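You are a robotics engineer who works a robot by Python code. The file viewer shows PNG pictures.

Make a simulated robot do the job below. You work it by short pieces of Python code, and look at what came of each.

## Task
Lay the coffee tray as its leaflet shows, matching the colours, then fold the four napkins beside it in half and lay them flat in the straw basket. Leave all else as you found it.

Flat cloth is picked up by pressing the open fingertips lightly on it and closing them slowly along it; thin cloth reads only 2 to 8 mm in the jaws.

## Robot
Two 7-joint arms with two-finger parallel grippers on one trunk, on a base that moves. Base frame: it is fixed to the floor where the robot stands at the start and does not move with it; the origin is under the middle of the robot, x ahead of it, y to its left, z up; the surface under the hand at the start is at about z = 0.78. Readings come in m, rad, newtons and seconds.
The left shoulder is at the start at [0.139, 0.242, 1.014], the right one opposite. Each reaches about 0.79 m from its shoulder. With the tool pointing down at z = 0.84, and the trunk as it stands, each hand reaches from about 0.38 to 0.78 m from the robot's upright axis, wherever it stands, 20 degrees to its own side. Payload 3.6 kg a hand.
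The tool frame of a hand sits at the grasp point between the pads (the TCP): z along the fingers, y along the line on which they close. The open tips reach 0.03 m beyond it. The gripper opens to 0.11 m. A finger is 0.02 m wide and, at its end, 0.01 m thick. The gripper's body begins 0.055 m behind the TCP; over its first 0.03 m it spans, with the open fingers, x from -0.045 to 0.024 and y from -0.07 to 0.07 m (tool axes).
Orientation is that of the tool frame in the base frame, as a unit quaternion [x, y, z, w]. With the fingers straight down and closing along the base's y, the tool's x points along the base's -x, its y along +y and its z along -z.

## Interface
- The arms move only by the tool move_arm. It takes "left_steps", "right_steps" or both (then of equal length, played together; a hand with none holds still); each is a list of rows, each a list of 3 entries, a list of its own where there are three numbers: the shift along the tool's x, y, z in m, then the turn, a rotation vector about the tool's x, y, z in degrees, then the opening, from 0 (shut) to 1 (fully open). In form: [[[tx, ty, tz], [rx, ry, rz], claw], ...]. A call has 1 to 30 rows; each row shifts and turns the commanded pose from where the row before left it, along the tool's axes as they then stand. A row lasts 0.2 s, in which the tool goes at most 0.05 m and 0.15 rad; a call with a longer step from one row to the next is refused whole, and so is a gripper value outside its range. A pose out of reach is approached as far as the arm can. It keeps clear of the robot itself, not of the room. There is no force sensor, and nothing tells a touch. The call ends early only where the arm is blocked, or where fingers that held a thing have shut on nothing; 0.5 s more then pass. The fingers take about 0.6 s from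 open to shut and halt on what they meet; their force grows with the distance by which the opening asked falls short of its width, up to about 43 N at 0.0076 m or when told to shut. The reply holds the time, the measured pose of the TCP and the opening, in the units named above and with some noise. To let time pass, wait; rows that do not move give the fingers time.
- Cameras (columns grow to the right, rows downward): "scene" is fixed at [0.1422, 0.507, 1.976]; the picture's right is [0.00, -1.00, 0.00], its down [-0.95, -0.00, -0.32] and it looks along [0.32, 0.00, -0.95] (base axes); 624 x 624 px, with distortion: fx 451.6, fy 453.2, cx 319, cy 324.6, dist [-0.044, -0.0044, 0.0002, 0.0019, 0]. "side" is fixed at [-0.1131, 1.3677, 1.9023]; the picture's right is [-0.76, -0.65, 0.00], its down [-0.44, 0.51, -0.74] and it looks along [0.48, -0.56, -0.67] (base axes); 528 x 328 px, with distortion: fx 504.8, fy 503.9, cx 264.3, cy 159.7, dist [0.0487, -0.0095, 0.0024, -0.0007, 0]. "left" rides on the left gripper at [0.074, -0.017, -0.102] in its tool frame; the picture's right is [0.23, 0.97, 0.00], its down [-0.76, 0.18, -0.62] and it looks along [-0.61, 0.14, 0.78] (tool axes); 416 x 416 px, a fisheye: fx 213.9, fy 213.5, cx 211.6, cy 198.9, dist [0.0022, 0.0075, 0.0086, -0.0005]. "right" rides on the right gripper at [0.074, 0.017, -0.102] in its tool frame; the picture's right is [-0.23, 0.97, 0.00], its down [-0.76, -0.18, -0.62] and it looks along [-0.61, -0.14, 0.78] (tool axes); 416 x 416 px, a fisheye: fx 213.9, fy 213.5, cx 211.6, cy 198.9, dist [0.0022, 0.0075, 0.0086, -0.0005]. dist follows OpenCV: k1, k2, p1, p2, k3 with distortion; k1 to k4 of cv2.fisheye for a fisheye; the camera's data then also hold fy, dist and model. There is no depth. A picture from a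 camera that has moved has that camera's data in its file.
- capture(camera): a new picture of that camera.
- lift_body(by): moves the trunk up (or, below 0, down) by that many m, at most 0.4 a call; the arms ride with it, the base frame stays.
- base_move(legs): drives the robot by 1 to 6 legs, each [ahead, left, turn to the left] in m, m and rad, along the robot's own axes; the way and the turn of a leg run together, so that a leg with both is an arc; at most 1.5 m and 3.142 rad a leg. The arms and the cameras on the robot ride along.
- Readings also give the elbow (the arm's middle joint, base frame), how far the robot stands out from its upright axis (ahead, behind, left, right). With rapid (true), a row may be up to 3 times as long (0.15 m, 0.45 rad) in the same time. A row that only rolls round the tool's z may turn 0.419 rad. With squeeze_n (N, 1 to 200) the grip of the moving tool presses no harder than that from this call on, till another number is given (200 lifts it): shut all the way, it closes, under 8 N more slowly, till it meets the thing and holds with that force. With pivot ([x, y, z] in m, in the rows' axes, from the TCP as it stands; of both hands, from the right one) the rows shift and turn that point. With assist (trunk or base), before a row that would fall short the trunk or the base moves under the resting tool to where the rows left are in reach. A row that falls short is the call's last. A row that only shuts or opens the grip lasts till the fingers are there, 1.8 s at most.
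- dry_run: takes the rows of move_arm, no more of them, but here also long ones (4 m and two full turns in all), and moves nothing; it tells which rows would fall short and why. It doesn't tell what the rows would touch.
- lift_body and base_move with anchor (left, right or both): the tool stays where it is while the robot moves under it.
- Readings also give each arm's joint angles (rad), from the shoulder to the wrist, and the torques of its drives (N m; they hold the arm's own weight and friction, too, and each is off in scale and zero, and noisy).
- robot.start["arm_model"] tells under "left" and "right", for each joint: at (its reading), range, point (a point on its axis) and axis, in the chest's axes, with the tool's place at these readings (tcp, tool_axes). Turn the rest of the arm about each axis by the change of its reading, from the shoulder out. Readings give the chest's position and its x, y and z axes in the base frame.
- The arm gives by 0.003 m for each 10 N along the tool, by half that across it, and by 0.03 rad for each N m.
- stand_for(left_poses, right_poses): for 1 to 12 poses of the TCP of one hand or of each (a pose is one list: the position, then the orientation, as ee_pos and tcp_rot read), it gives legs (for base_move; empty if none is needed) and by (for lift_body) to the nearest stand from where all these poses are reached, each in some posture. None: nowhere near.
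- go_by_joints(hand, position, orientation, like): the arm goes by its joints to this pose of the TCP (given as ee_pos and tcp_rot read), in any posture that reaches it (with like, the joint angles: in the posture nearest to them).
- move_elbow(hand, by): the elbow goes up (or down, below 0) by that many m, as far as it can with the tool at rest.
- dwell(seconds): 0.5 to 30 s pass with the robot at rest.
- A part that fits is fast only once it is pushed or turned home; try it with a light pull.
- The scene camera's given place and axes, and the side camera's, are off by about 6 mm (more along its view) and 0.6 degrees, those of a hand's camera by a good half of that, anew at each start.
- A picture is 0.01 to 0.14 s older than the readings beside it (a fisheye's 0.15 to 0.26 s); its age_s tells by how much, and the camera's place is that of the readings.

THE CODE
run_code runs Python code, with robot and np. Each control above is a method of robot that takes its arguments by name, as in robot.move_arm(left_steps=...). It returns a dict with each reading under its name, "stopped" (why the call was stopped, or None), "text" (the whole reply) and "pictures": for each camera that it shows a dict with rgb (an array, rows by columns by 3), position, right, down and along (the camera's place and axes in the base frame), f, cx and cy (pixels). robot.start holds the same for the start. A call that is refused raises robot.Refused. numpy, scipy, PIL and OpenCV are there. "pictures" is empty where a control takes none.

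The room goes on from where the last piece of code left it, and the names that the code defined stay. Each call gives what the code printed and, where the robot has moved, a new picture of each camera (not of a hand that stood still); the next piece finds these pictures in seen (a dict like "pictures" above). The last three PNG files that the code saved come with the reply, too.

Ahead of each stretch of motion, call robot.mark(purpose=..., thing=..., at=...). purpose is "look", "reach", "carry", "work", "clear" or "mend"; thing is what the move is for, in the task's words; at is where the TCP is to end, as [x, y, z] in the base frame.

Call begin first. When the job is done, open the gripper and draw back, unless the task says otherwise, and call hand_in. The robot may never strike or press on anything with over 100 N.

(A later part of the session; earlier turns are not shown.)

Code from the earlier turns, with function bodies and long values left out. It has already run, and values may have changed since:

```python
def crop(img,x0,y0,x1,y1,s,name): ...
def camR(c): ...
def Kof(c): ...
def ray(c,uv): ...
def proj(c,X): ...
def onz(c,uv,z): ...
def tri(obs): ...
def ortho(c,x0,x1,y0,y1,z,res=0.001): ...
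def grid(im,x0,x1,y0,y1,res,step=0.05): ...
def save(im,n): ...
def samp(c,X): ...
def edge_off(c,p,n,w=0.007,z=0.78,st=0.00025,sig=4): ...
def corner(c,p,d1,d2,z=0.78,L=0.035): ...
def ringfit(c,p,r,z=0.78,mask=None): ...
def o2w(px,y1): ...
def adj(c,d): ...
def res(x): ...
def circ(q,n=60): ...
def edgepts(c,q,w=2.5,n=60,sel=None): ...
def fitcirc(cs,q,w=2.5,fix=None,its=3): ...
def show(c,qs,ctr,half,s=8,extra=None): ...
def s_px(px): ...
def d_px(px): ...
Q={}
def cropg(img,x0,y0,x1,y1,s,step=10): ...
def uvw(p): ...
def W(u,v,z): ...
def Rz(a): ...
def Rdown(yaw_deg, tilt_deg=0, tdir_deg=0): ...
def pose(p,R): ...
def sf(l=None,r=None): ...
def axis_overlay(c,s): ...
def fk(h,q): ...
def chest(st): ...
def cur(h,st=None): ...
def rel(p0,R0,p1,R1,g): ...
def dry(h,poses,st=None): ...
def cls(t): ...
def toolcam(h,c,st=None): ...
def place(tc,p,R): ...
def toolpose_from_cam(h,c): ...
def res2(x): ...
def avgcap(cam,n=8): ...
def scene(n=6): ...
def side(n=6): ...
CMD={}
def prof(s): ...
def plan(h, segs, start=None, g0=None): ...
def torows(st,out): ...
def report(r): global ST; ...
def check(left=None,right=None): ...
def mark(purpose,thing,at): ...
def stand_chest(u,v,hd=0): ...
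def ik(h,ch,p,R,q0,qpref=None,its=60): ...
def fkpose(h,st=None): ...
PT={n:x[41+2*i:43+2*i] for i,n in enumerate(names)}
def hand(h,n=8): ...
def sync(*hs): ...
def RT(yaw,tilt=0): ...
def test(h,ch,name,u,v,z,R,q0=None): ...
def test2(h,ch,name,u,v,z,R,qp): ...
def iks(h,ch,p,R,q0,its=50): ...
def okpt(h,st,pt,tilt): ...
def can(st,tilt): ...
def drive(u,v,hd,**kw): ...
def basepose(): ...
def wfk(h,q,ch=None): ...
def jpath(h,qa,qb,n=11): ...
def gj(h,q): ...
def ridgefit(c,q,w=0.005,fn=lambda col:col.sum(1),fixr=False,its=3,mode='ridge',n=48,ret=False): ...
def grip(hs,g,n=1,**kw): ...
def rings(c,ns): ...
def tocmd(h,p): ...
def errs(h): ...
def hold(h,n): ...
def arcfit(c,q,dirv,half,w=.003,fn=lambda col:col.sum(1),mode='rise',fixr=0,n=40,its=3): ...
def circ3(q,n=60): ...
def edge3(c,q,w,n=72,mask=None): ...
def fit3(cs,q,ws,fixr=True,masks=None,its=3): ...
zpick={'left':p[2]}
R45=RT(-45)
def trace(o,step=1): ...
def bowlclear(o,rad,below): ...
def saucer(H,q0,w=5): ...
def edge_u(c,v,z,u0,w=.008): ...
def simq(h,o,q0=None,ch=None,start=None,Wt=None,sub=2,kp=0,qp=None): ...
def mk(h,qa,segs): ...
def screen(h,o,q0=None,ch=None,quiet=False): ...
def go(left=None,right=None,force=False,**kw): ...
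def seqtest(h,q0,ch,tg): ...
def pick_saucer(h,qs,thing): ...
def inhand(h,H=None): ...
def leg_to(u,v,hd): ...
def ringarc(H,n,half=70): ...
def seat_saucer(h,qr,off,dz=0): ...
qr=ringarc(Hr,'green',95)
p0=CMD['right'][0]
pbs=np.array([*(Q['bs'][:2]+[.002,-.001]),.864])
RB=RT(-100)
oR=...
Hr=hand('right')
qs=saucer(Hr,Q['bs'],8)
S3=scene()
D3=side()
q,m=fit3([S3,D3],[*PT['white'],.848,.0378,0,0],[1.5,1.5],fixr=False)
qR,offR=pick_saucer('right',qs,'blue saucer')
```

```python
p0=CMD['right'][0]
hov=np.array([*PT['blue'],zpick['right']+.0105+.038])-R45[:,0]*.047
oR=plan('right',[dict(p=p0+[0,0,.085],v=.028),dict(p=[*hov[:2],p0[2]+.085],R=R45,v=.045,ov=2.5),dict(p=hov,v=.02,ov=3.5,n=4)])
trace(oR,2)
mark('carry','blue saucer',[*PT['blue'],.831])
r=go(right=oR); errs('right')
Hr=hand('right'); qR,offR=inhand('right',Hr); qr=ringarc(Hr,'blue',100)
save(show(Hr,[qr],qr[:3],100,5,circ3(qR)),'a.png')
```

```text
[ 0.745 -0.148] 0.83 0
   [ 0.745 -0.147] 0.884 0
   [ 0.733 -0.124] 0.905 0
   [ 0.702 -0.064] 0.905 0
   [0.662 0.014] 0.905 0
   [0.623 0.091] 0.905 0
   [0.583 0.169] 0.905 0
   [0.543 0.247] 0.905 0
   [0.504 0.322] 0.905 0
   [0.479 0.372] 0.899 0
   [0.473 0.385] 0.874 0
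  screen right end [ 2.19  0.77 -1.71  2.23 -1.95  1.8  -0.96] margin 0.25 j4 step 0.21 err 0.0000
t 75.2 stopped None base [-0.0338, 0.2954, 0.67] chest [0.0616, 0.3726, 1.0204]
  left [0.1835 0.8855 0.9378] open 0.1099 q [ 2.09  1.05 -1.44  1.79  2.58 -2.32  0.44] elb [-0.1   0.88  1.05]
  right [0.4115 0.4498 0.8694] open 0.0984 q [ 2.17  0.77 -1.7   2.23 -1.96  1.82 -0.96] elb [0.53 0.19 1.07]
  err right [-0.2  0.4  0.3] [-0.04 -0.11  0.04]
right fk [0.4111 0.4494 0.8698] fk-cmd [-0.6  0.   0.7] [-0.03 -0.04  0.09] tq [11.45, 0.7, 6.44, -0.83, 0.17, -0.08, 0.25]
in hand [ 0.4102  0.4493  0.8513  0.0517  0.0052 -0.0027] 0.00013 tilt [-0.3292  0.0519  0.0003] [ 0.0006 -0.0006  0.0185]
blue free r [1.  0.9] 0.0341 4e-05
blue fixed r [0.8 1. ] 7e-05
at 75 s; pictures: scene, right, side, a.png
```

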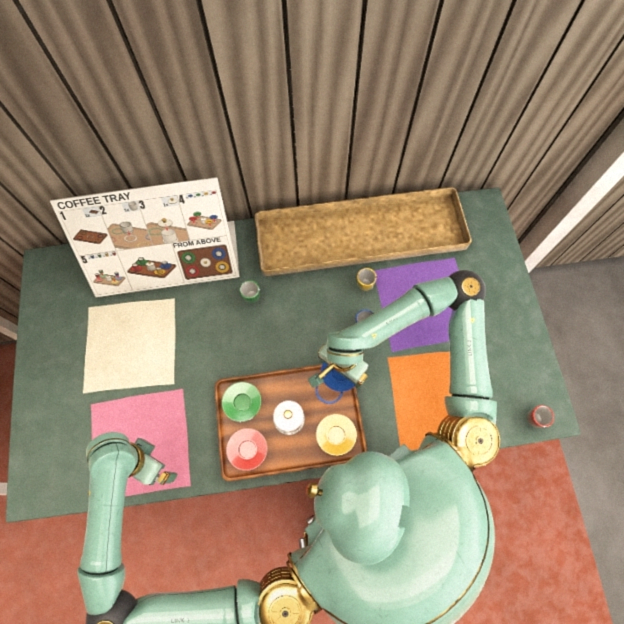

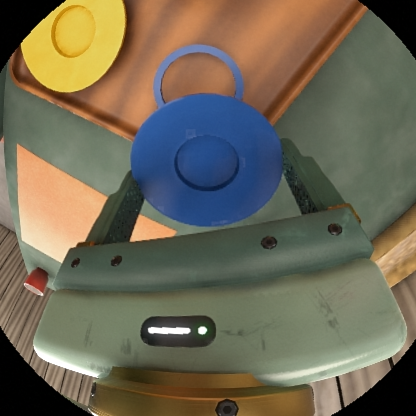

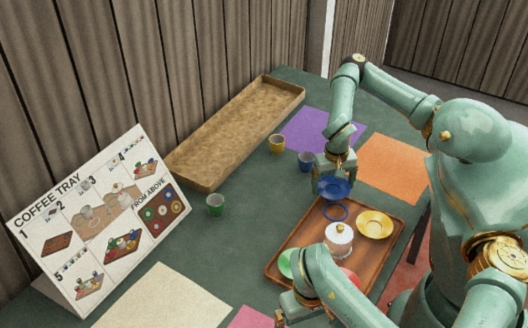

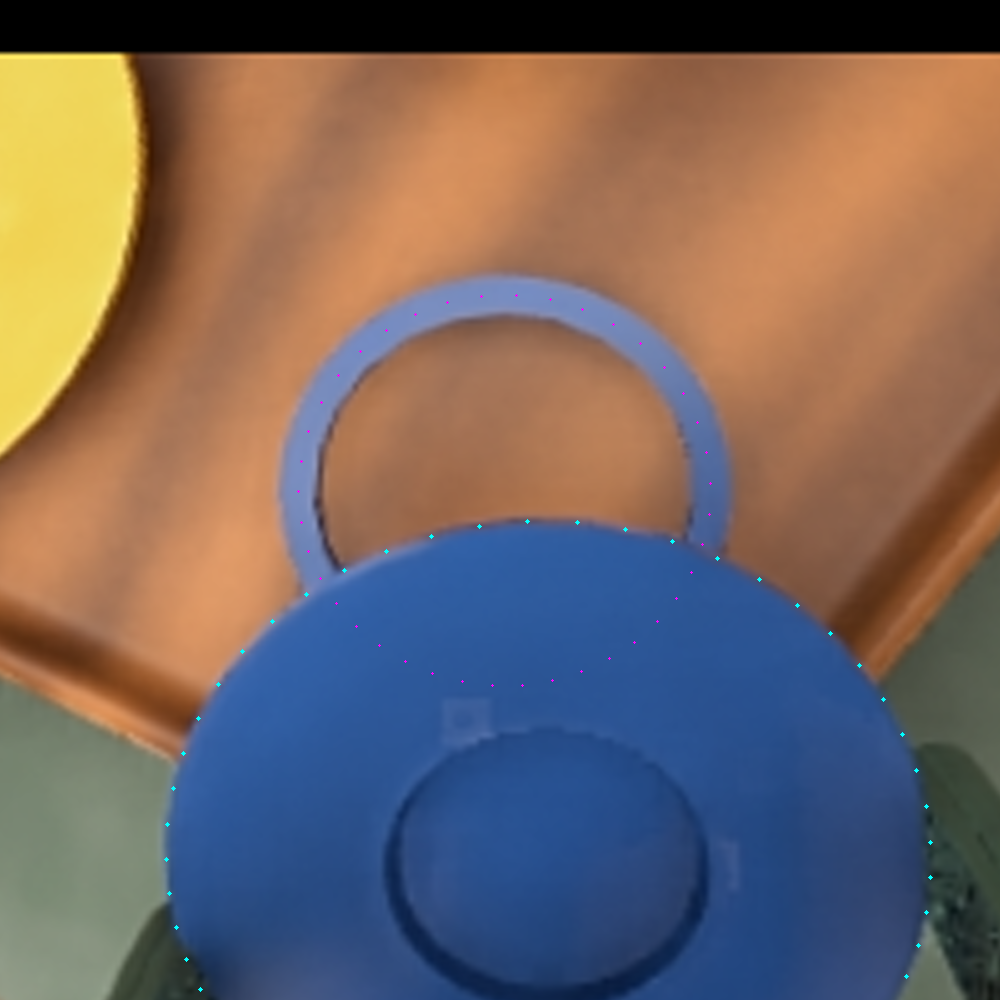

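```python
seat_saucer('right',qr,offR,dz=.0005)
```

```text
right fk [0.4111 0.4494 0.8698] fk-cmd [-0.6  0.   0.7] [-0.03 -0.04  0.09] tq [11.45, 0.7, 6.44, -0.83, 0.17, -0.08, 0.25]
  screen right end [ 2.06  0.62 -1.72  2.21 -2.05  1.75 -0.78] margin 0.29 j4 step 0.06 err 0.0000
t 76.9 stopped None base [-0.0338, 0.2954, 0.67] chest [0.0616, 0.3725, 1.0202]
  left [0.1834 0.8854 0.938 ] open 0.1099 q [ 2.09  1.05 -1.44  1.79  2.58 -2.32  0.44] elb [-0.09  0.88  1.05]
  right [0.3759 0.479  0.8298] open 0.0984 q [ 2.08  0.61 -1.73  2.22 -2.02  1.73 -0.78] elb [0.53 0.24 1.06]
  err right [-0.3  0.4  1.9] [-0.04 -0.11 -0.06]
right fk [0.3755 0.4788 0.8303] fk-cmd [-0.7  0.2  2.3] [-0.02 -0.07  0.07] tq [10.33, -0.49, 5.79, -0.68, 0.1, -0.39, 0.26]
in hand [ 0.3747  0.4786  0.812   0.0517  0.0083 -0.0055] 9e-05 tilt [-0.5717  0.0288  0.0007] [ 0.0006 -0.0006  0.0183]
off ring [-0.0001  0.0001] rise 0.009661806959430974
at 77 s; pictures: scene, right, side
```

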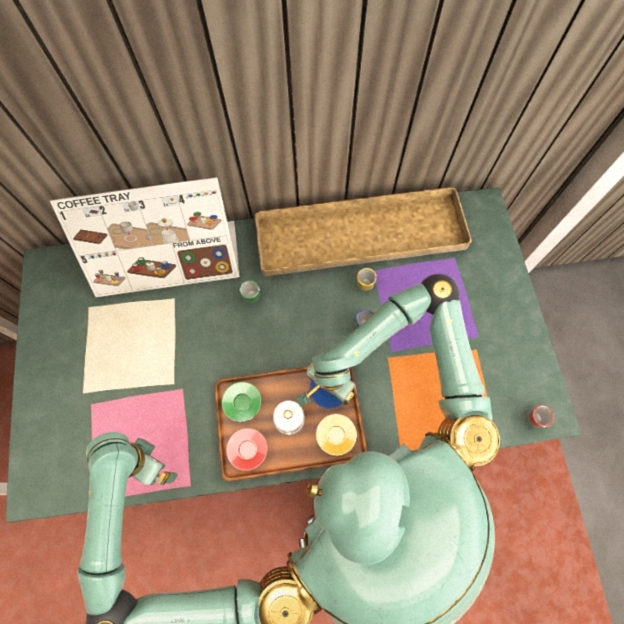

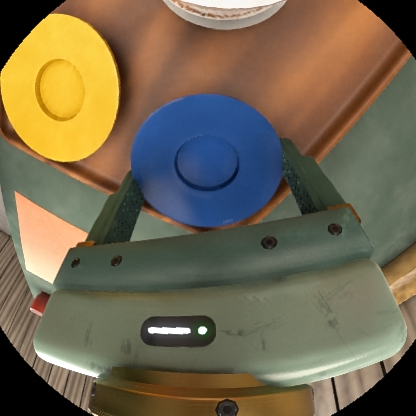

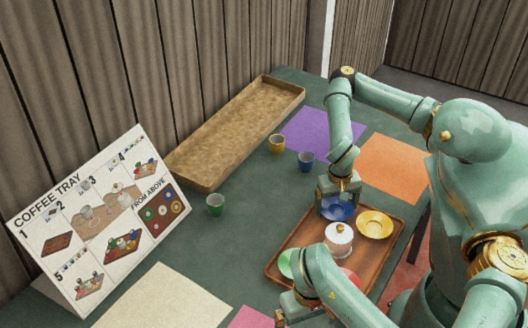

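```python
mark('clear','blue saucer',CMD['right'][0]+[0,0,.07])
grip(['right'],1)
Hr=hand('right'); qS,_=inhand('right',Hr); SAU={'blue':qS.copy()}
for z in(.795,.798,.801):
    q,m=fitcirc([Hr],[*qS[:2],z,.022],w=4,fix={2:z}); print(q,q[:2]-qS[:2],m)
save(show(Hr,[q],q[:3],60,8),'a.png')
p0=CMD['right'][0]; pc=np.array([*(Q['bc'][:2]+[.001,0]),.892])
oR=plan('right',[dict(p=p0+[0,0,.022],v=.012),dict(p=p0+[0,0,.064],v=.035,ov=1),dict(p=pc,g=.08/.11,ov=1.5)])
trace(oR)
mark('reach','blue cup',[*pc[:2],.84])
r=go(right=oR); errs('right')
Hr=hand('right')
save(show(Hr,[[*Q['bc'][:3],.028]],Q['bc'][:3],60,8),'b.png')
```

```text
t 77.5 stopped None base [-0.0338, 0.2954, 0.67] chest [0.0618, 0.3728, 1.0199]
  left [0.1834 0.8856 0.9377] open 0.1099 q [ 2.09  1.05 -1.44  1.79  2.58 -2.32  0.44] elb [-0.09  0.88  1.05]
  right [0.3764 0.4786 0.8272] open 0.1099 q [ 2.08  0.62 -1.74  2.22 -2.03  1.73 -0.78] elb [0.53 0.24 1.05]
in hand [ 0.3748  0.4785  0.8121  0.0517  0.0101 -0.0015] 8e-05 tilt [-0.5144  0.2733  0.0007] [ 0.0011 -0.0005  0.0155]
[0.3758 0.477  0.795  0.0221] [ 0.001  -0.0015] 0.00036540911753312963
[0.3746 0.478  0.798  0.0218] [-0.0002 -0.0005] 0.0005380194543740807
[0.3754 0.4778 0.801  0.023 ] [ 0.0006 -0.0007] 0.00010323848544868328
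   [0.442 0.419] 0.834 1
   [0.442 0.419] 0.847 1
   [0.444 0.417] 0.877 1.0
   [0.468 0.399] 0.892 0.96
   [0.503 0.373] 0.892 0.9
   [0.538 0.346] 0.892 0.84
   [0.574 0.32 ] 0.892 0.78
   [0.602 0.298] 0.892 0.74
   [0.609 0.293] 0.892 0.73
  screen right end [ 2.33  1.07 -1.87  1.95 -1.97  1.91 -1.6 ] margin 0.30 j4 step 0.16 err 0.0000
t 79.8 stopped None base [-0.0338, 0.2954, 0.67] chest [0.0618, 0.3726, 1.02]
  left [0.1835 0.8855 0.9378] open 0.1099 q [ 2.09  1.05 -1.44  1.79  2.58 -2.32  0.44] elb [-0.09  0.88  1.05]
  right [0.56   0.3787 0.8915] open 0.0821 q [ 2.32  1.07 -1.85  1.95 -1.98  1.92 -1.6 ] elb [0.52 0.09 1.08]
  err right [ 0.5  0.2 -0.5] [0.  0.  0.3]
right fk [0.56   0.3781 0.8922] fk-cmd [ 0.5 -0.4  0.2] [ 0.05 -0.08  0.16] tq [11.54, -2.85, 6.81, -0.88, 0.04, 0.04, 0.29]
at 80 s; pictures: scene, right, side, a.png, b.png
```

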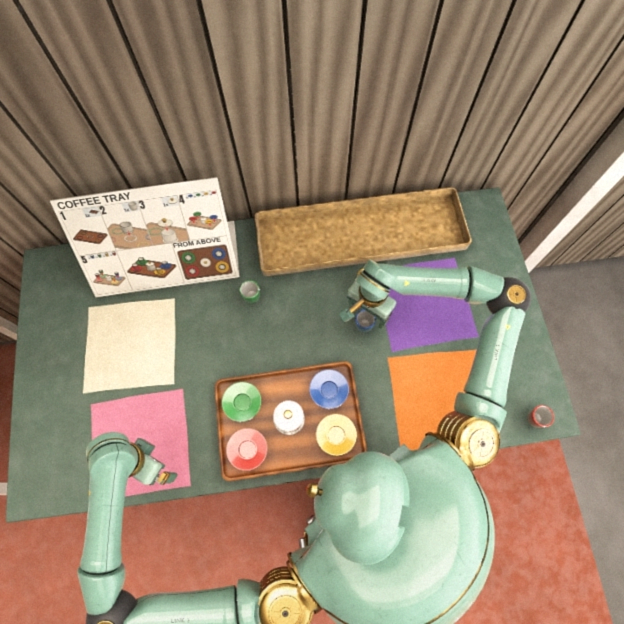

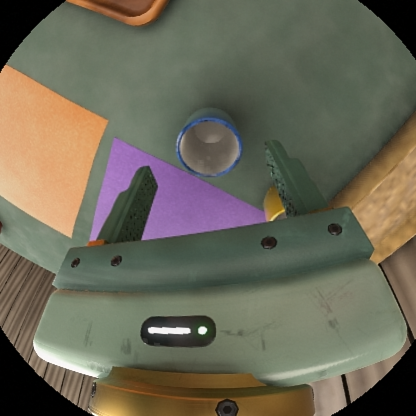

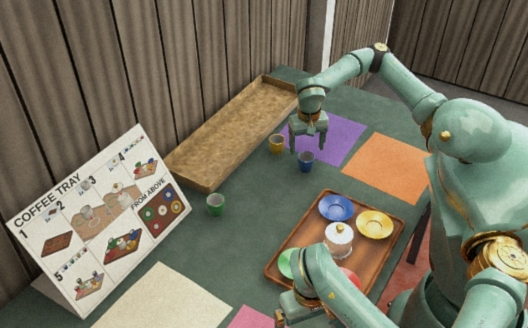

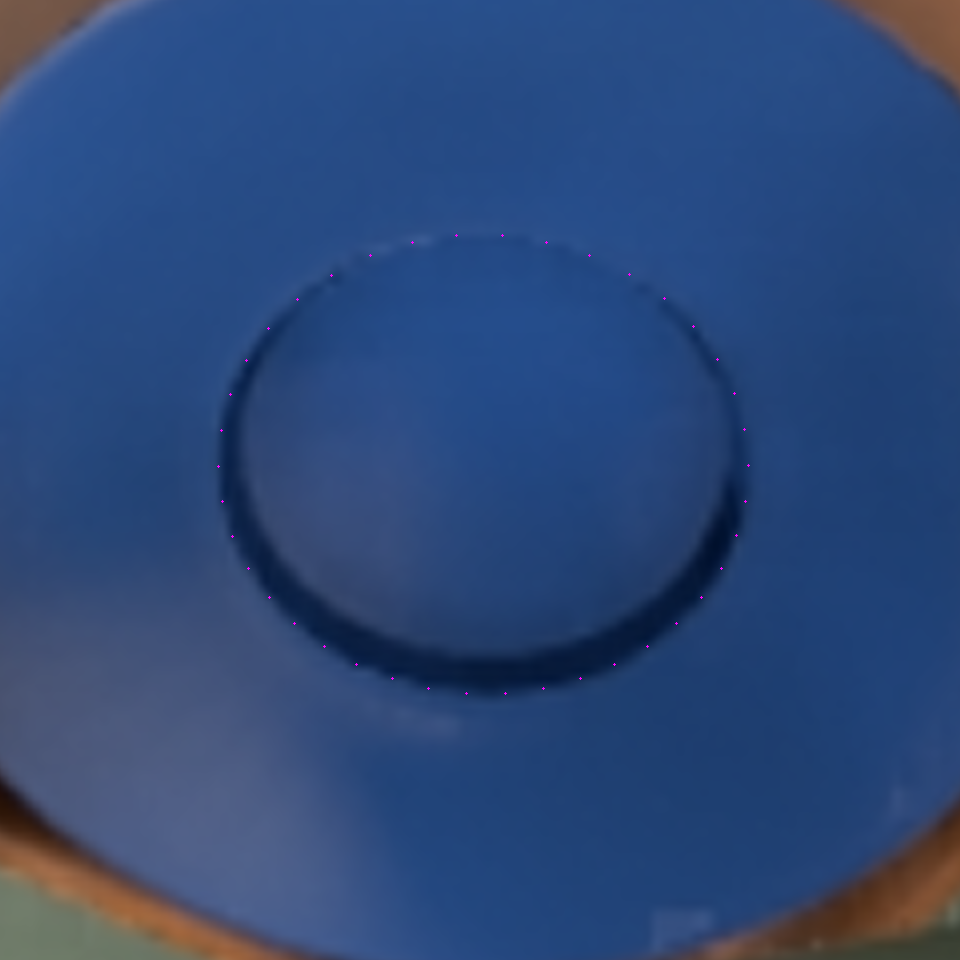

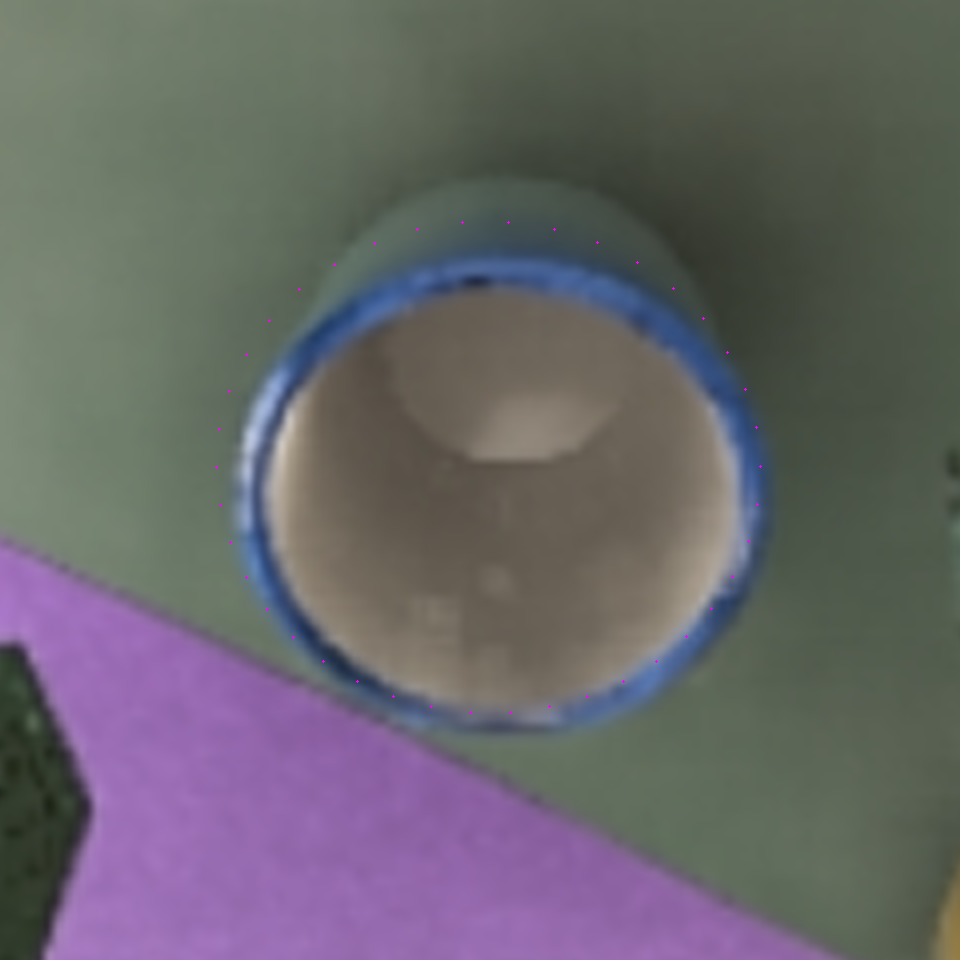

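```python
CF={'blue':lambda c:(c[:,2]-c[:,0])/c.sum(1),'yellow':lambda c:((c[:,0]+c[:,1])/2-c[:,2])/c.sum(1),'green':lambda c:(c[:,1]-(c[:,0]+c[:,2])/2)/c.sum(1),'red':lambda c:(c[:,0]-c[:,1])/c.sum(1)}
def cupfit(H,q0,col,w=.007):
    # inner edge of the coloured rim
    q,m=ridgefit(H,[*q0[:3],.0245],w=w,fn=CF[col],mode='rise'); q,m=ridgefit(H,q,w=.002,fn=CF[col],mode='rise')
    print('cup',q,m,'in tool',H['tR'].T@(q[:3]-H['tp'])); return q
qc=cupfit(Hr,[*Q['bc'][:2]+[.003,0],.8345],'blue',.004)
save(show(Hr,[qc],qc[:3],60,6),'a.png')
def pick_cup(h,qc,col,dep=.008):
    R=CMD[h][1]; pt=tocmd(h,qc[:3]+[0,0,-.012]-R[:,2]*(dep+.012))
    o=plan(h,[dict(p=pt-R[:,2]*.03,n=2),dict(p=pt,v=.018,ov=1)])
    go(**{h:o}); grip([h],0,squeeze_n=14); zpick[h]=fkpose(h)[0][2]; errs(h)
    H=hand(h); q=cupfit(H,qc,col,.003); save(show(H,[q],q[:3],80,6),'b.png'); return q,H['tR'].T@(q[:3]-H['tp'])
qc2,offC=pick_cup('right',qc,'blue')
```

```text
cup [0.5614 0.3775 0.8345 0.0244] 0.00016 in tool [-0.0015  0.0002  0.0577]
  screen right end [ 2.21  1.08 -1.87  1.97 -2.02  1.79 -1.53] margin 0.55 j4 step 0.04 err 0.0000
t 80.9 stopped None base [-0.0338, 0.2954, 0.67] chest [0.0618, 0.3727, 1.02]
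  left [0.1836 0.8855 0.9378] open 0.1099 q [ 2.09  1.05 -1.44  1.79  2.58 -2.32  0.44] elb [-0.09  0.88  1.05]
  right [0.5609 0.3786 0.842 ] open 0.0789 q [ 2.2   1.08 -1.87  1.97 -2.02  1.79 -1.53] elb [0.52 0.09 1.05]
  err right [-0.   0.7 -0.3] [-0.14 -0.07  0.19]
t 83.0 stopped None base [-0.0338, 0.2954, 0.67] chest [0.0618, 0.3727, 1.02]
  left [0.1835 0.8856 0.9377] open 0.1099 q [ 2.09  1.05 -1.44  1.79  2.58 -2.32  0.44] elb [-0.09  0.88  1.05]
  right [0.5613 0.3783 0.8425] open 0.0529 q [ 2.2   1.09 -1.86  1.97 -2.02  1.79 -1.54] elb [0.52 0.09 1.05]
right fk [0.561  0.3781 0.8432] fk-cmd [0.1 0.2 0.8] [0.26 0.02 0.36] tq [10.09, -0.76, 6.38, -0.24, 0.31, 0.21, 0.25]
cup [0.5607 0.3774 0.8345 0.0247] 0.00011 in tool [-0.0002 -0.0008  0.0087]
at 83 s; pictures: scene, right, side, a.png, b.png
```

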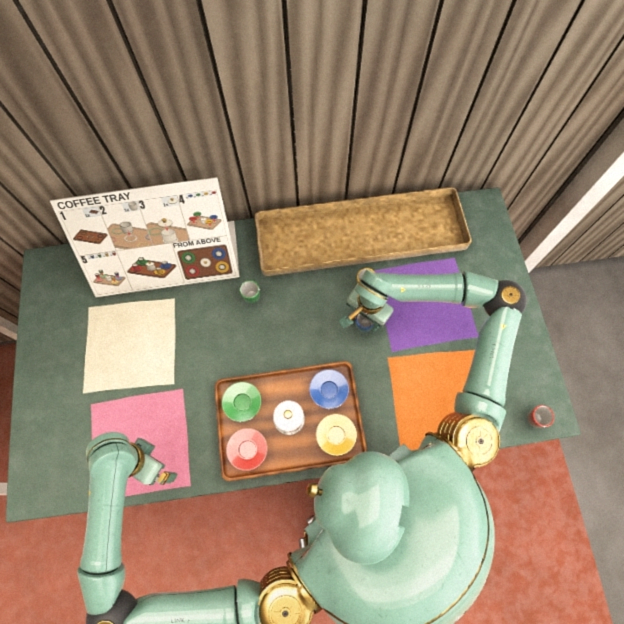

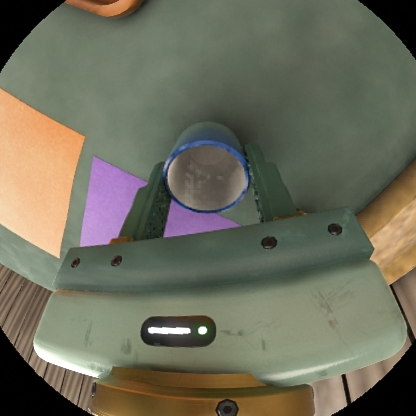

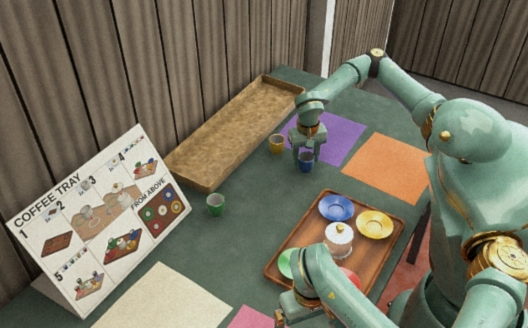

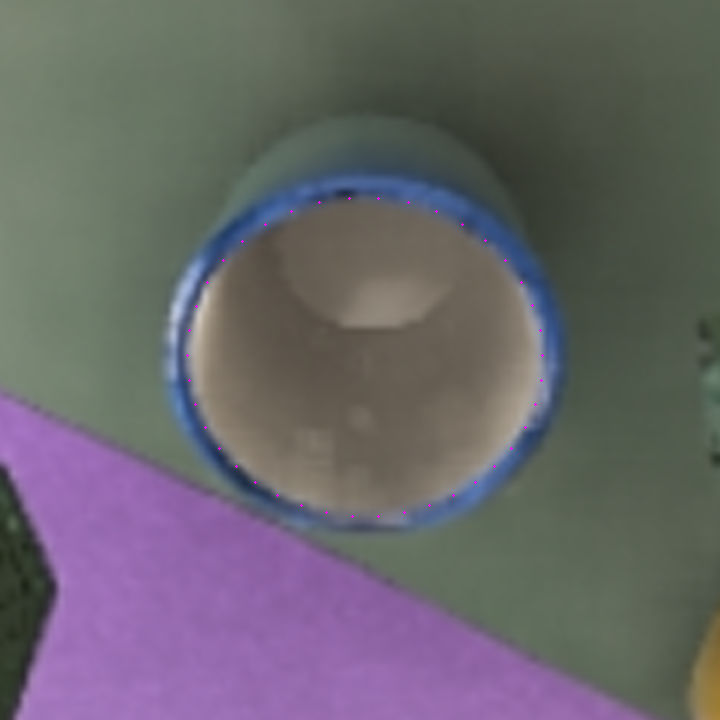

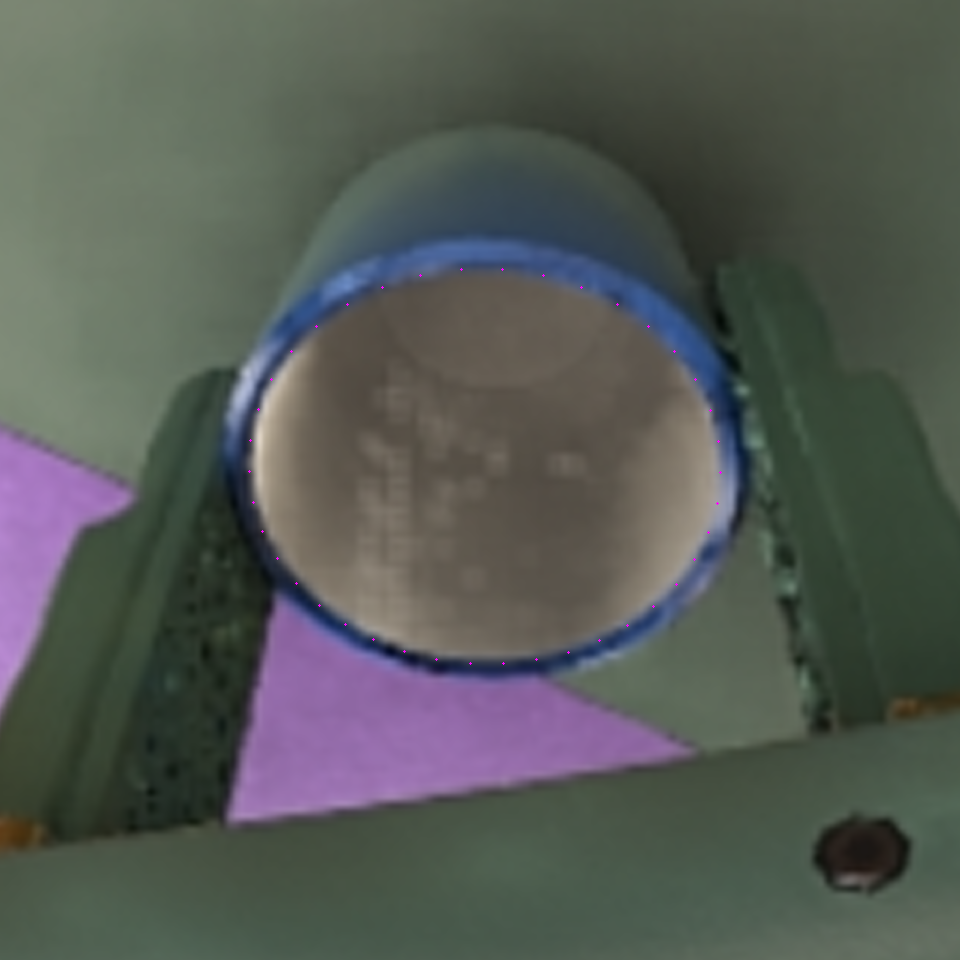

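```python
def cup_inhand(h,col,off,H=None):
    H=H or hand(h); p,R=H['tp'],H['tR']; q=cupfit(H,[*(p+R@off),.0245],col,.003); return q
def sau_fit(H,col,z=.811):
    q,m=fitcirc([H],[*PT[col],z,.0517],w=6,fix={2:z}); q,m=fitcirc([H],q,w=2,fix={3:.0517}); print('saucer',col,q,np.round((q[:2]-PT[col])*1000,1),round(m,5)); return q
p0=CMD['right'][0]; R=CMD['right'][1]
hov=np.array([*(SAU['blue'][:2]-(R@offC)[:2]),zpick['right']+.018+.025])
oR=plan('right',[dict(p=p0+[0,0,.06],v=.03),dict(p=[*hov[:2],p0[2]+.06],v=.04,ov=1.5),dict(p=hov,ov=2,n=3)])
trace(oR)
mark('carry','blue cup',hov-[0,0,.025])
go(right=oR); errs('right')
Hr=hand('right'); qc=cup_inhand('right','blue',offC,Hr); qS=sau_fit(Hr,'blue')
save(show(Hr,[qc,qS],qc[:3],100,5),'a.png')
```

```text
[0.61  0.293] 0.859 0
   [0.609 0.293] 0.889 0
   [0.593 0.305] 0.902 0
   [0.563 0.328] 0.902 0
   [0.531 0.352] 0.902 0
   [0.499 0.376] 0.902 0
   [0.468 0.399] 0.902 0
   [0.445 0.416] 0.898 0
   [0.441 0.42 ] 0.89 0
   [0.441 0.42 ] 0.886 0
  screen right end [ 2.18  0.62 -1.63  2.19 -1.92  1.84 -0.85] margin 0.32 j4 step 0.14 err 0.0000
t 85.3 stopped None base [-0.0338, 0.2954, 0.67] chest [0.0619, 0.3729, 1.0197]
  left [0.1836 0.8856 0.9377] open 0.1099 q [ 2.09  1.05 -1.44  1.79  2.58 -2.32  0.44] elb [-0.09  0.88  1.05]
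  right [0.3753 0.4793 0.8863] open 0.0529 q [ 2.19  0.62 -1.64  2.19 -1.91  1.83 -0.85] elb [0.53 0.23 1.09]
  err right [0.1 0.1 0.1] [-0.07  0.14  0.19]
right fk [0.3753 0.4792 0.8869] fk-cmd [0.1 0.  0.8] [0.13 0.1  0.2 ] tq [11.76, 1.0, 6.84, -1.12, 0.09, -0.09, 0.21]
cup [0.3748 0.4787 0.8783 0.0247] 0.00017 in tool [ 0.     -0.0008  0.0087]
saucer blue [0.3754 0.4791 0.81   0.0517] [1.4 1.6] 0.00036
at 85 s; pictures: scene, right, side, a.png
```

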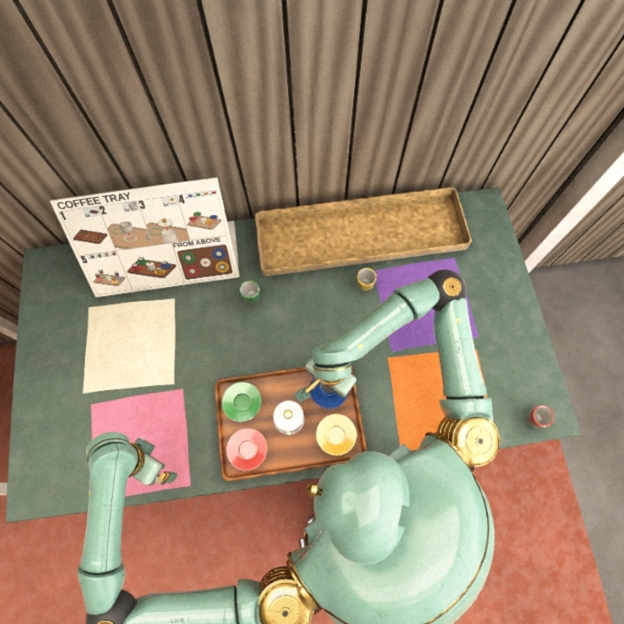

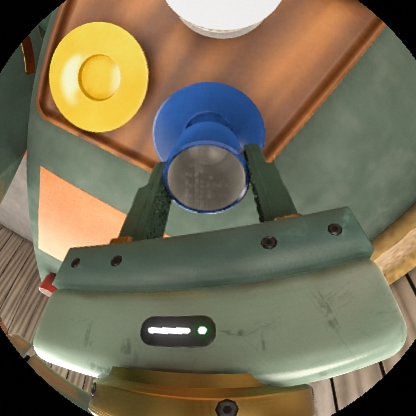

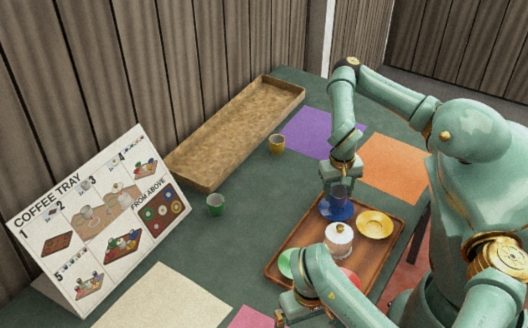

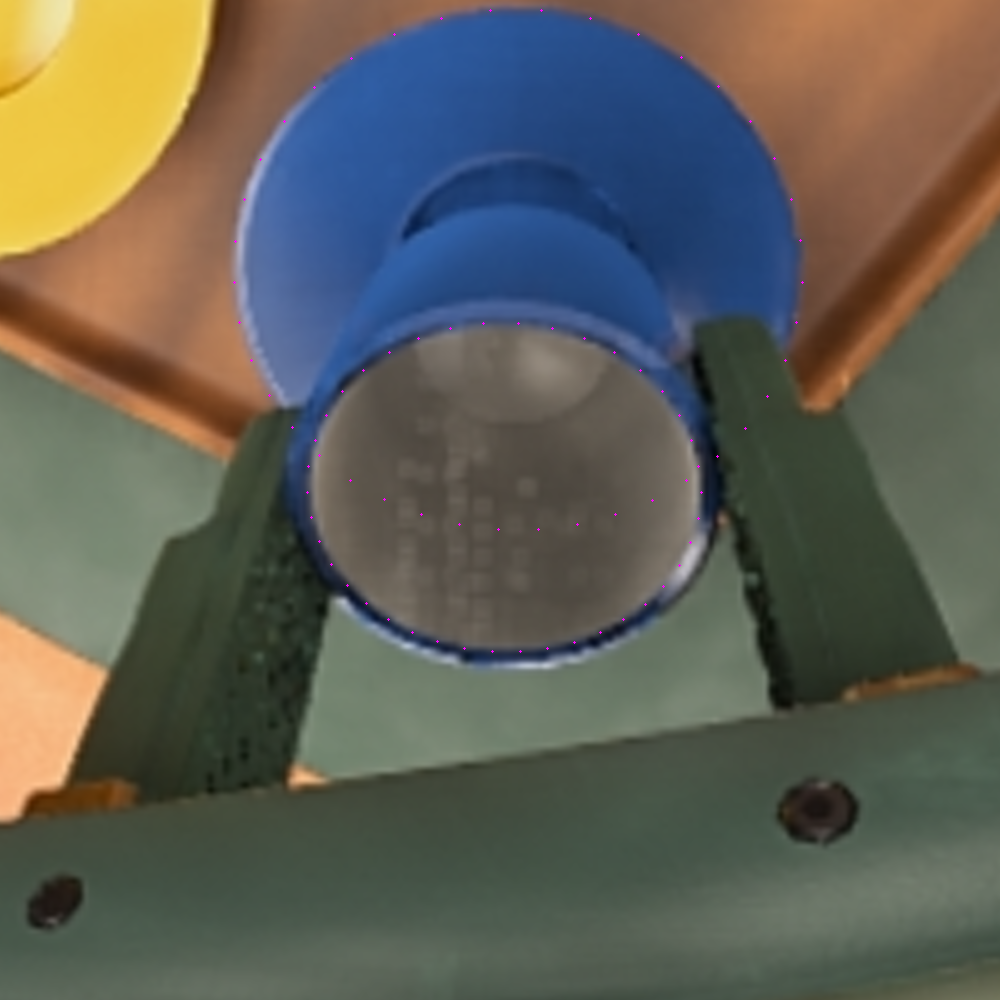

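```python
def seat_cup(h,col,qc,ctr,rise=.018,off=None):
    p,R=fkpose(h); pt=tocmd(h,[*(p[:2]+ctr[:2]-qc[:2]),zpick[h]+rise-.002]); errs(h)
    o=plan(h,[dict(p=pt+[0,0,.012],n=2),dict(p=pt,v=.006,ov=.8)]); go(**{h:o}); errs(h)
    H=hand(h); q=cup_inhand(h,col,R.T@(qc[:3]-p),H); print('rise',H['tp'][2]-zpick[h],'off',q[:2]-ctr[:2]); save(show(H,[q],q[:3],100,5),'a.png')
seat_cup('right','blue',qc,(qS[:2]+SAU['blue'][:2])/2)
```

```text
right fk [0.3753 0.4792 0.8869] fk-cmd [0.1 0.  0.8] [0.13 0.1  0.2 ] tq [11.76, 1.0, 6.84, -1.12, 0.09, -0.09, 0.21]
  screen right end [ 2.14  0.62 -1.68  2.21 -1.97  1.78 -0.81] margin 0.31 j4 step 0.02 err 0.0000
t 86.5 stopped None base [-0.0338, 0.2954, 0.67] chest [0.061, 0.3727, 1.0201]
  left [0.1831 0.8853 0.9381] open 0.1099 q [ 2.09  1.05 -1.44  1.79  2.58 -2.32  0.44] elb [-0.09  0.88  1.05]
  right [0.3756 0.4796 0.8606] open 0.0529 q [ 2.14  0.62 -1.68  2.21 -1.96  1.78 -0.82] elb [0.53 0.23 1.07]
  err right [0.1 0.3 2.2] [0.14 0.07 0.3 ]
right fk [0.3746 0.4792 0.8613] fk-cmd [-0.9 -0.2  2.9] [0.2  0.14 0.3 ] tq [9.85, 0.61, 4.69, -0.44, 0.12, 0.0, 0.3]
cup [0.374  0.4785 0.8526 0.0247] 0.00015 in tool [ 0.     -0.0009  0.0087]
rise 0.0181178272376179 off [-0.0011 -0.0003]
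at 87 s; pictures: scene, right, side, a.png
```

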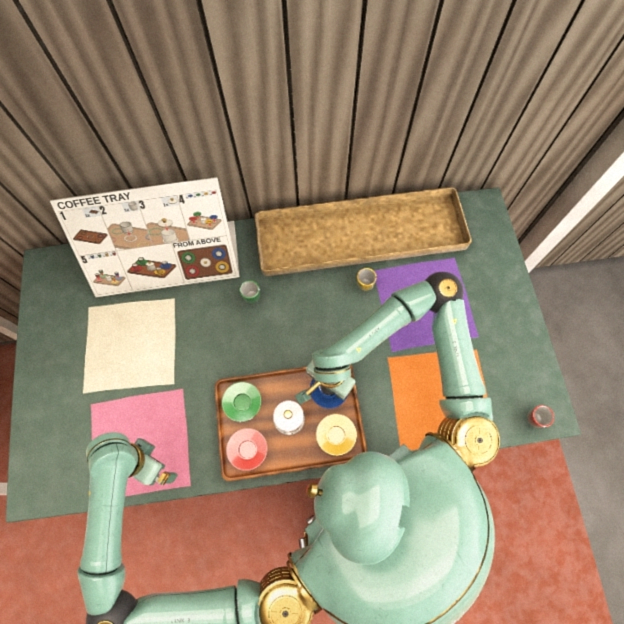

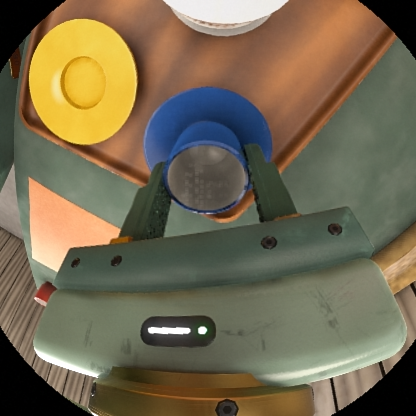

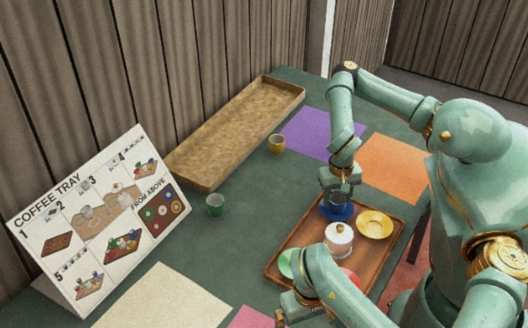

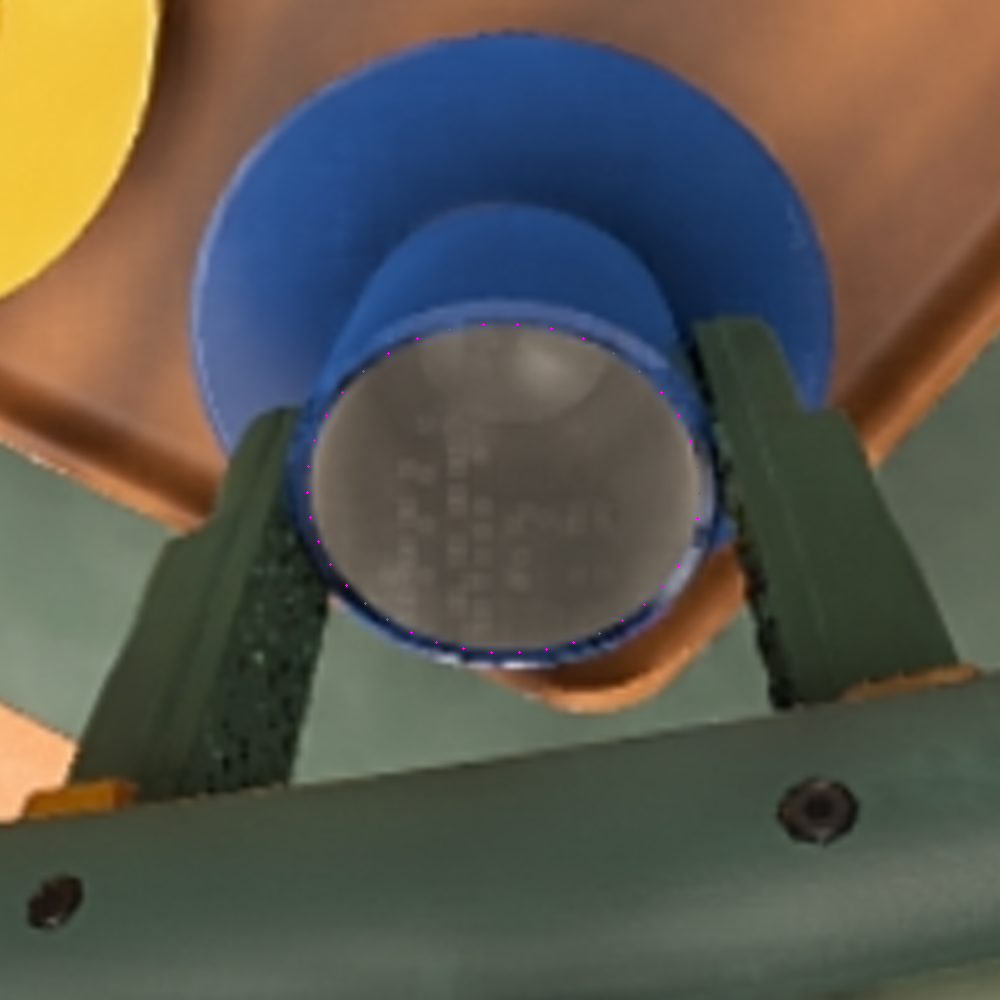

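```python
mark('clear','blue cup',CMD['right'][0]+[0,0,.05])
grip(['right'],.078/.11)
p0=CMD['right'][0]; pc=np.array([*(Q['yc'][:2]+[.002,0]),.892]); RY=RT(-68)
oR=plan('right',[dict(p=p0+[0,0,.05],v=.028),dict(p=[*pc[:2],p0[2]+.05],R=RY,ov=.8),dict(p=pc,ov=3,n=3)])
trace(oR)
mark('reach','yellow cup',[*pc[:2],.842])
r=go(right=oR); errs('right')
Hr=hand('right'); qc=cupfit(Hr,[*Q['yc'][:2]+[.002,0],.8345],'yellow',.005)
save(show(Hr,[qc],qc[:3],60,8),'a.png')
```

```text
t 87.2 stopped None base [-0.0338, 0.2954, 0.67] chest [0.0614, 0.3729, 1.0198]
  left [0.1834 0.8855 0.9379] open 0.1099 q [ 2.09  1.05 -1.44  1.79  2.58 -2.32  0.44] elb [-0.09  0.88  1.05]
  right [0.3759 0.4799 0.8577] open 0.078 q [ 2.13  0.62 -1.68  2.21 -1.96  1.78 -0.82] elb [0.53 0.24 1.07]
   [0.441 0.42 ] 0.875 0.71
   [0.441 0.42 ] 0.902 0.71
   [0.447 0.417] 0.908 0.71
   [0.471 0.404] 0.908 0.71
   [0.509 0.384] 0.908 0.71
   [0.55  0.363] 0.908 0.71
   [0.59  0.341] 0.908 0.71
   [0.631 0.32 ] 0.908 0.71
   [0.672 0.299] 0.908 0.71
   [0.708 0.28 ] 0.904 0.71
   [0.728 0.269] 0.896 0.71
   [0.731 0.267] 0.892 0.71
  screen right end [ 2.27  0.95 -1.91  1.4  -1.98  1.91 -1.63] margin 0.32 j4 step 0.15 err 0.0000
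t 89.9 stopped None base [-0.0338, 0.2954, 0.67] chest [0.0615, 0.3728, 1.0199]
  left [0.1835 0.8854 0.9379] open 0.1099 q [ 2.09  1.05 -1.44  1.79  2.58 -2.32  0.44] elb [-0.09  0.88  1.05]
  right [0.685  0.3711 0.892 ] open 0.078 q [ 2.26  0.95 -1.89  1.4  -1.99  1.92 -1.64] elb [0.53 0.13 1.08]
  err right [0.2 0.4 0. ] [-0.14  0.21  0.07]
right fk [0.6847 0.371  0.8929] fk-cmd [-0.   0.3  0.9] [-0.16  0.11  0.08] tq [13.18, -1.71, 7.19, -0.9, 0.02, -0.07, 0.27]
cup [0.685  0.3692 0.8345 0.0236] 0.00025 in tool [-0.0017 -0.0005  0.0584]
at 90 s; pictures: scene, right, side, a.png
```

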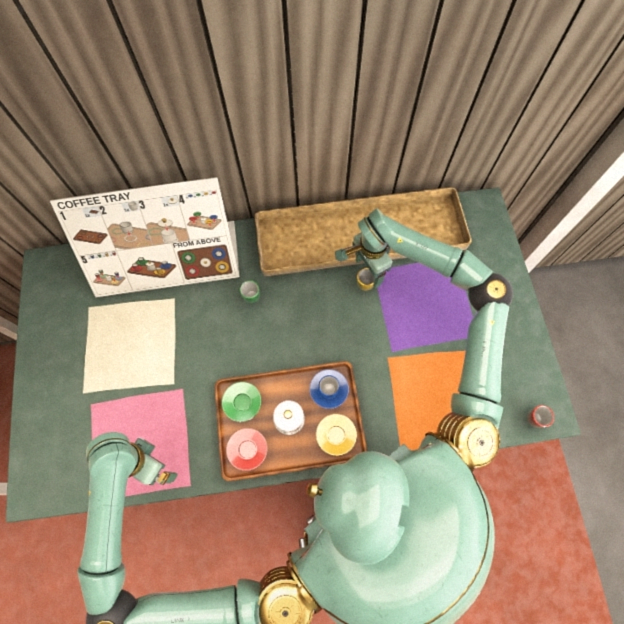

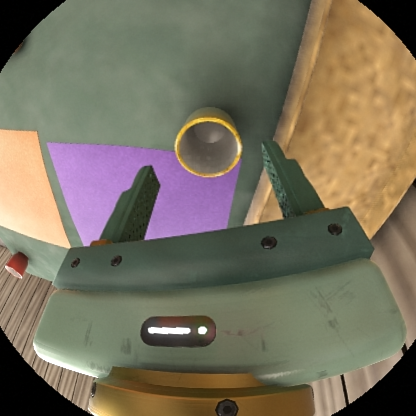

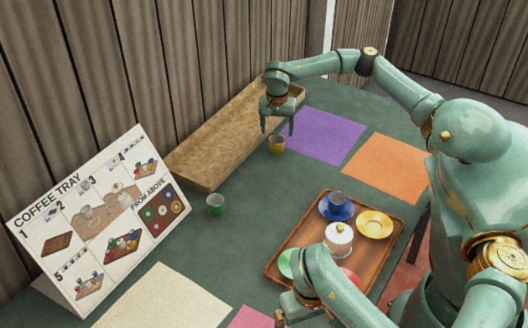

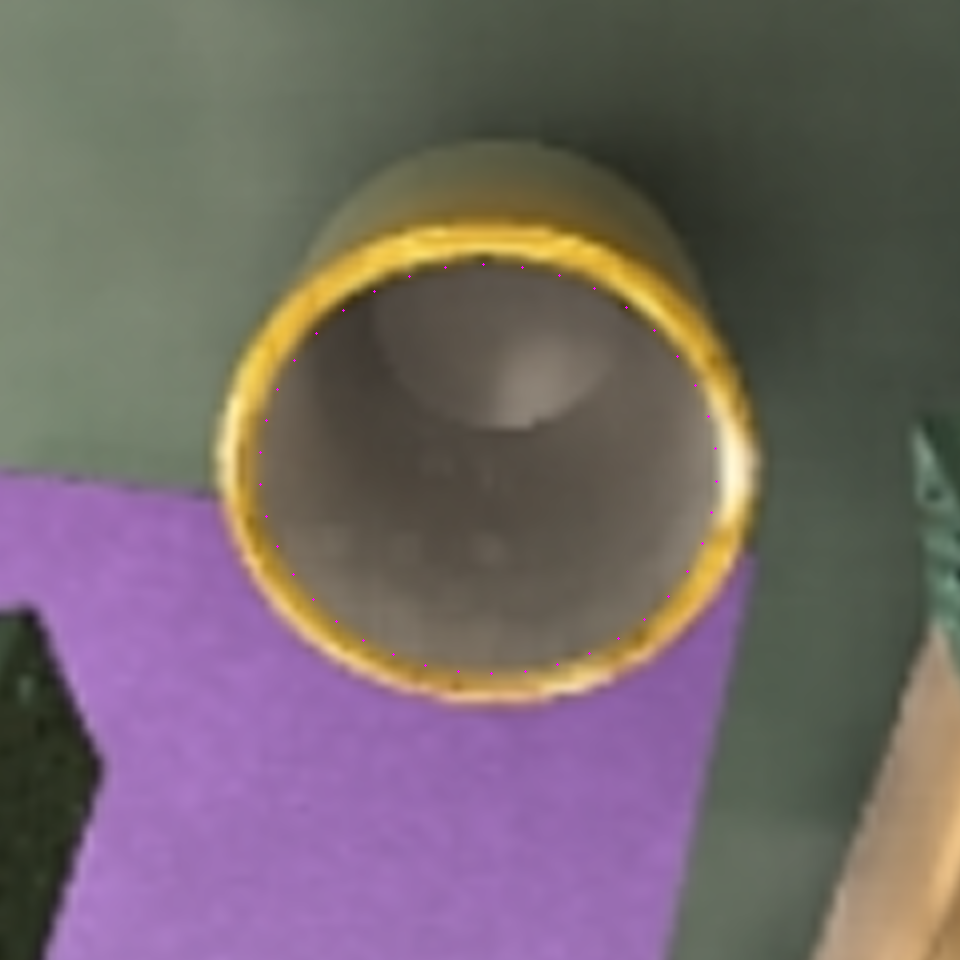

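```python
qc2,offC=pick_cup('right',qc,'yellow')
p0=CMD['right'][0]; R=CMD['right'][1]
hov=np.array([*(PT['yellow']+[.002,.002]-(R@offC)[:2]),zpick['right']+.018+.025])
oR=plan('right',[dict(p=p0+[0,0,.10],v=.03),dict(p=[*hov[:2],p0[2]+.10],v=.045,ov=3),dict(p=hov,ov=2,n=4)])
trace(oR)
mark('carry','yellow cup',hov-[0,0,.025])
go(right=oR); errs('right')
Hr=hand('right'); qc=cup_inhand('right','yellow',offC,Hr); qS=sau_fit(Hr,'yellow')
save(show(Hr,[qc,qS],qc[:3],100,5),'a.png')
```

```text
screen right end [ 2.15  0.98 -1.87  1.43 -1.98  1.79 -1.56] margin 0.68 j3 step 0.04 err 0.0000
t 91.1 stopped None base [-0.0338, 0.2954, 0.67] chest [0.0619, 0.3728, 1.0196]
  left [0.1836 0.8855 0.9378] open 0.1099 q [ 2.09  1.05 -1.44  1.79  2.58 -2.32  0.44] elb [-0.09  0.88  1.05]
  right [0.6853 0.3703 0.8412] open 0.078 q [ 2.15  0.97 -1.87  1.43 -1.99  1.8  -1.56] elb [0.53 0.13 1.05]
  err right [ 0.2  1.4 -0.4] [-0.2   0.11  0.07]
t 93.3 stopped None base [-0.0338, 0.2954, 0.67] chest [0.0619, 0.3729, 1.0196]
  left [0.1836 0.8855 0.9377] open 0.1099 q [ 2.09  1.05 -1.44  1.79  2.58 -2.32  0.44] elb [-0.09  0.88  1.05]
  right [0.6853 0.3699 0.8416] open 0.0534 q [ 2.15  0.98 -1.87  1.43 -1.99  1.8  -1.56] elb [0.53 0.13 1.05]
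right fk [0.6856 0.3692 0.8423] fk-cmd [0.6 0.4 0.7] [0.09 0.04 0.06] tq [14.05, -1.84, 6.69, -0.94, 0.09, -0.02, 0.2]
cup [0.685  0.3683 0.8345 0.0241] 0.00019 in tool [-0.0005 -0.001   0.0078]
   [0.731 0.266] 0.851 0
   [0.731 0.266] 0.879 0
   [0.728 0.267] 0.909 0
   [0.714 0.272] 0.936 0
   [0.685 0.283] 0.942 0
   [0.645 0.298] 0.942 0
   [0.604 0.314] 0.942 0
   [0.563 0.329] 0.942 0
   [0.522 0.345] 0.942 0
   [0.48  0.361] 0.942 0
   [0.439 0.376] 0.942 0
   [0.398 0.392] 0.942 0
   [0.36  0.406] 0.942 0
   [0.335 0.416] 0.942 0
   [0.323 0.42 ] 0.932 0
   [0.322 0.421] 0.913 0
   [0.322 0.421] 0.893 0
   [0.322 0.421] 0.885 0
  screen right end [ 2.14  0.35 -1.5   2.38 -1.89  1.83  0.03] margin 0.13 j4 step 0.18 err 0.0000
t 97.4 stopped None base [-0.0338, 0.2954, 0.67] chest [0.0618, 0.373, 1.0193]
  left [0.1833 0.8856 0.9378] open 0.1099 q [ 2.09  1.05 -1.44  1.79  2.58 -2.32  0.44] elb [-0.09  0.88  1.05]
  right [0.257  0.4629 0.8848] open 0.0534 q [ 2.17  0.35 -1.52  2.39 -1.87  1.79  0.04] elb [0.51 0.31 1.09]
  err right [-0.5  0.  -0.5] [0.06 0.1  0.07]
right fk [0.2566 0.4627 0.8851] fk-cmd [-0.8 -0.2 -0.3] [0.16 0.1  0.22] tq [10.22, 1.96, 5.92, -1.54, 0.01, -0.14, 0.29]
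cup [0.256  0.4621 0.8772 0.0247] 0.00025 in tool [-0.0002 -0.0008  0.0078]
saucer yellow [0.2566 0.4614 0.8099 0.0517] [1.8 1.5] 0.00014
at 97 s; pictures: scene, right, side, b.png, a.png
```

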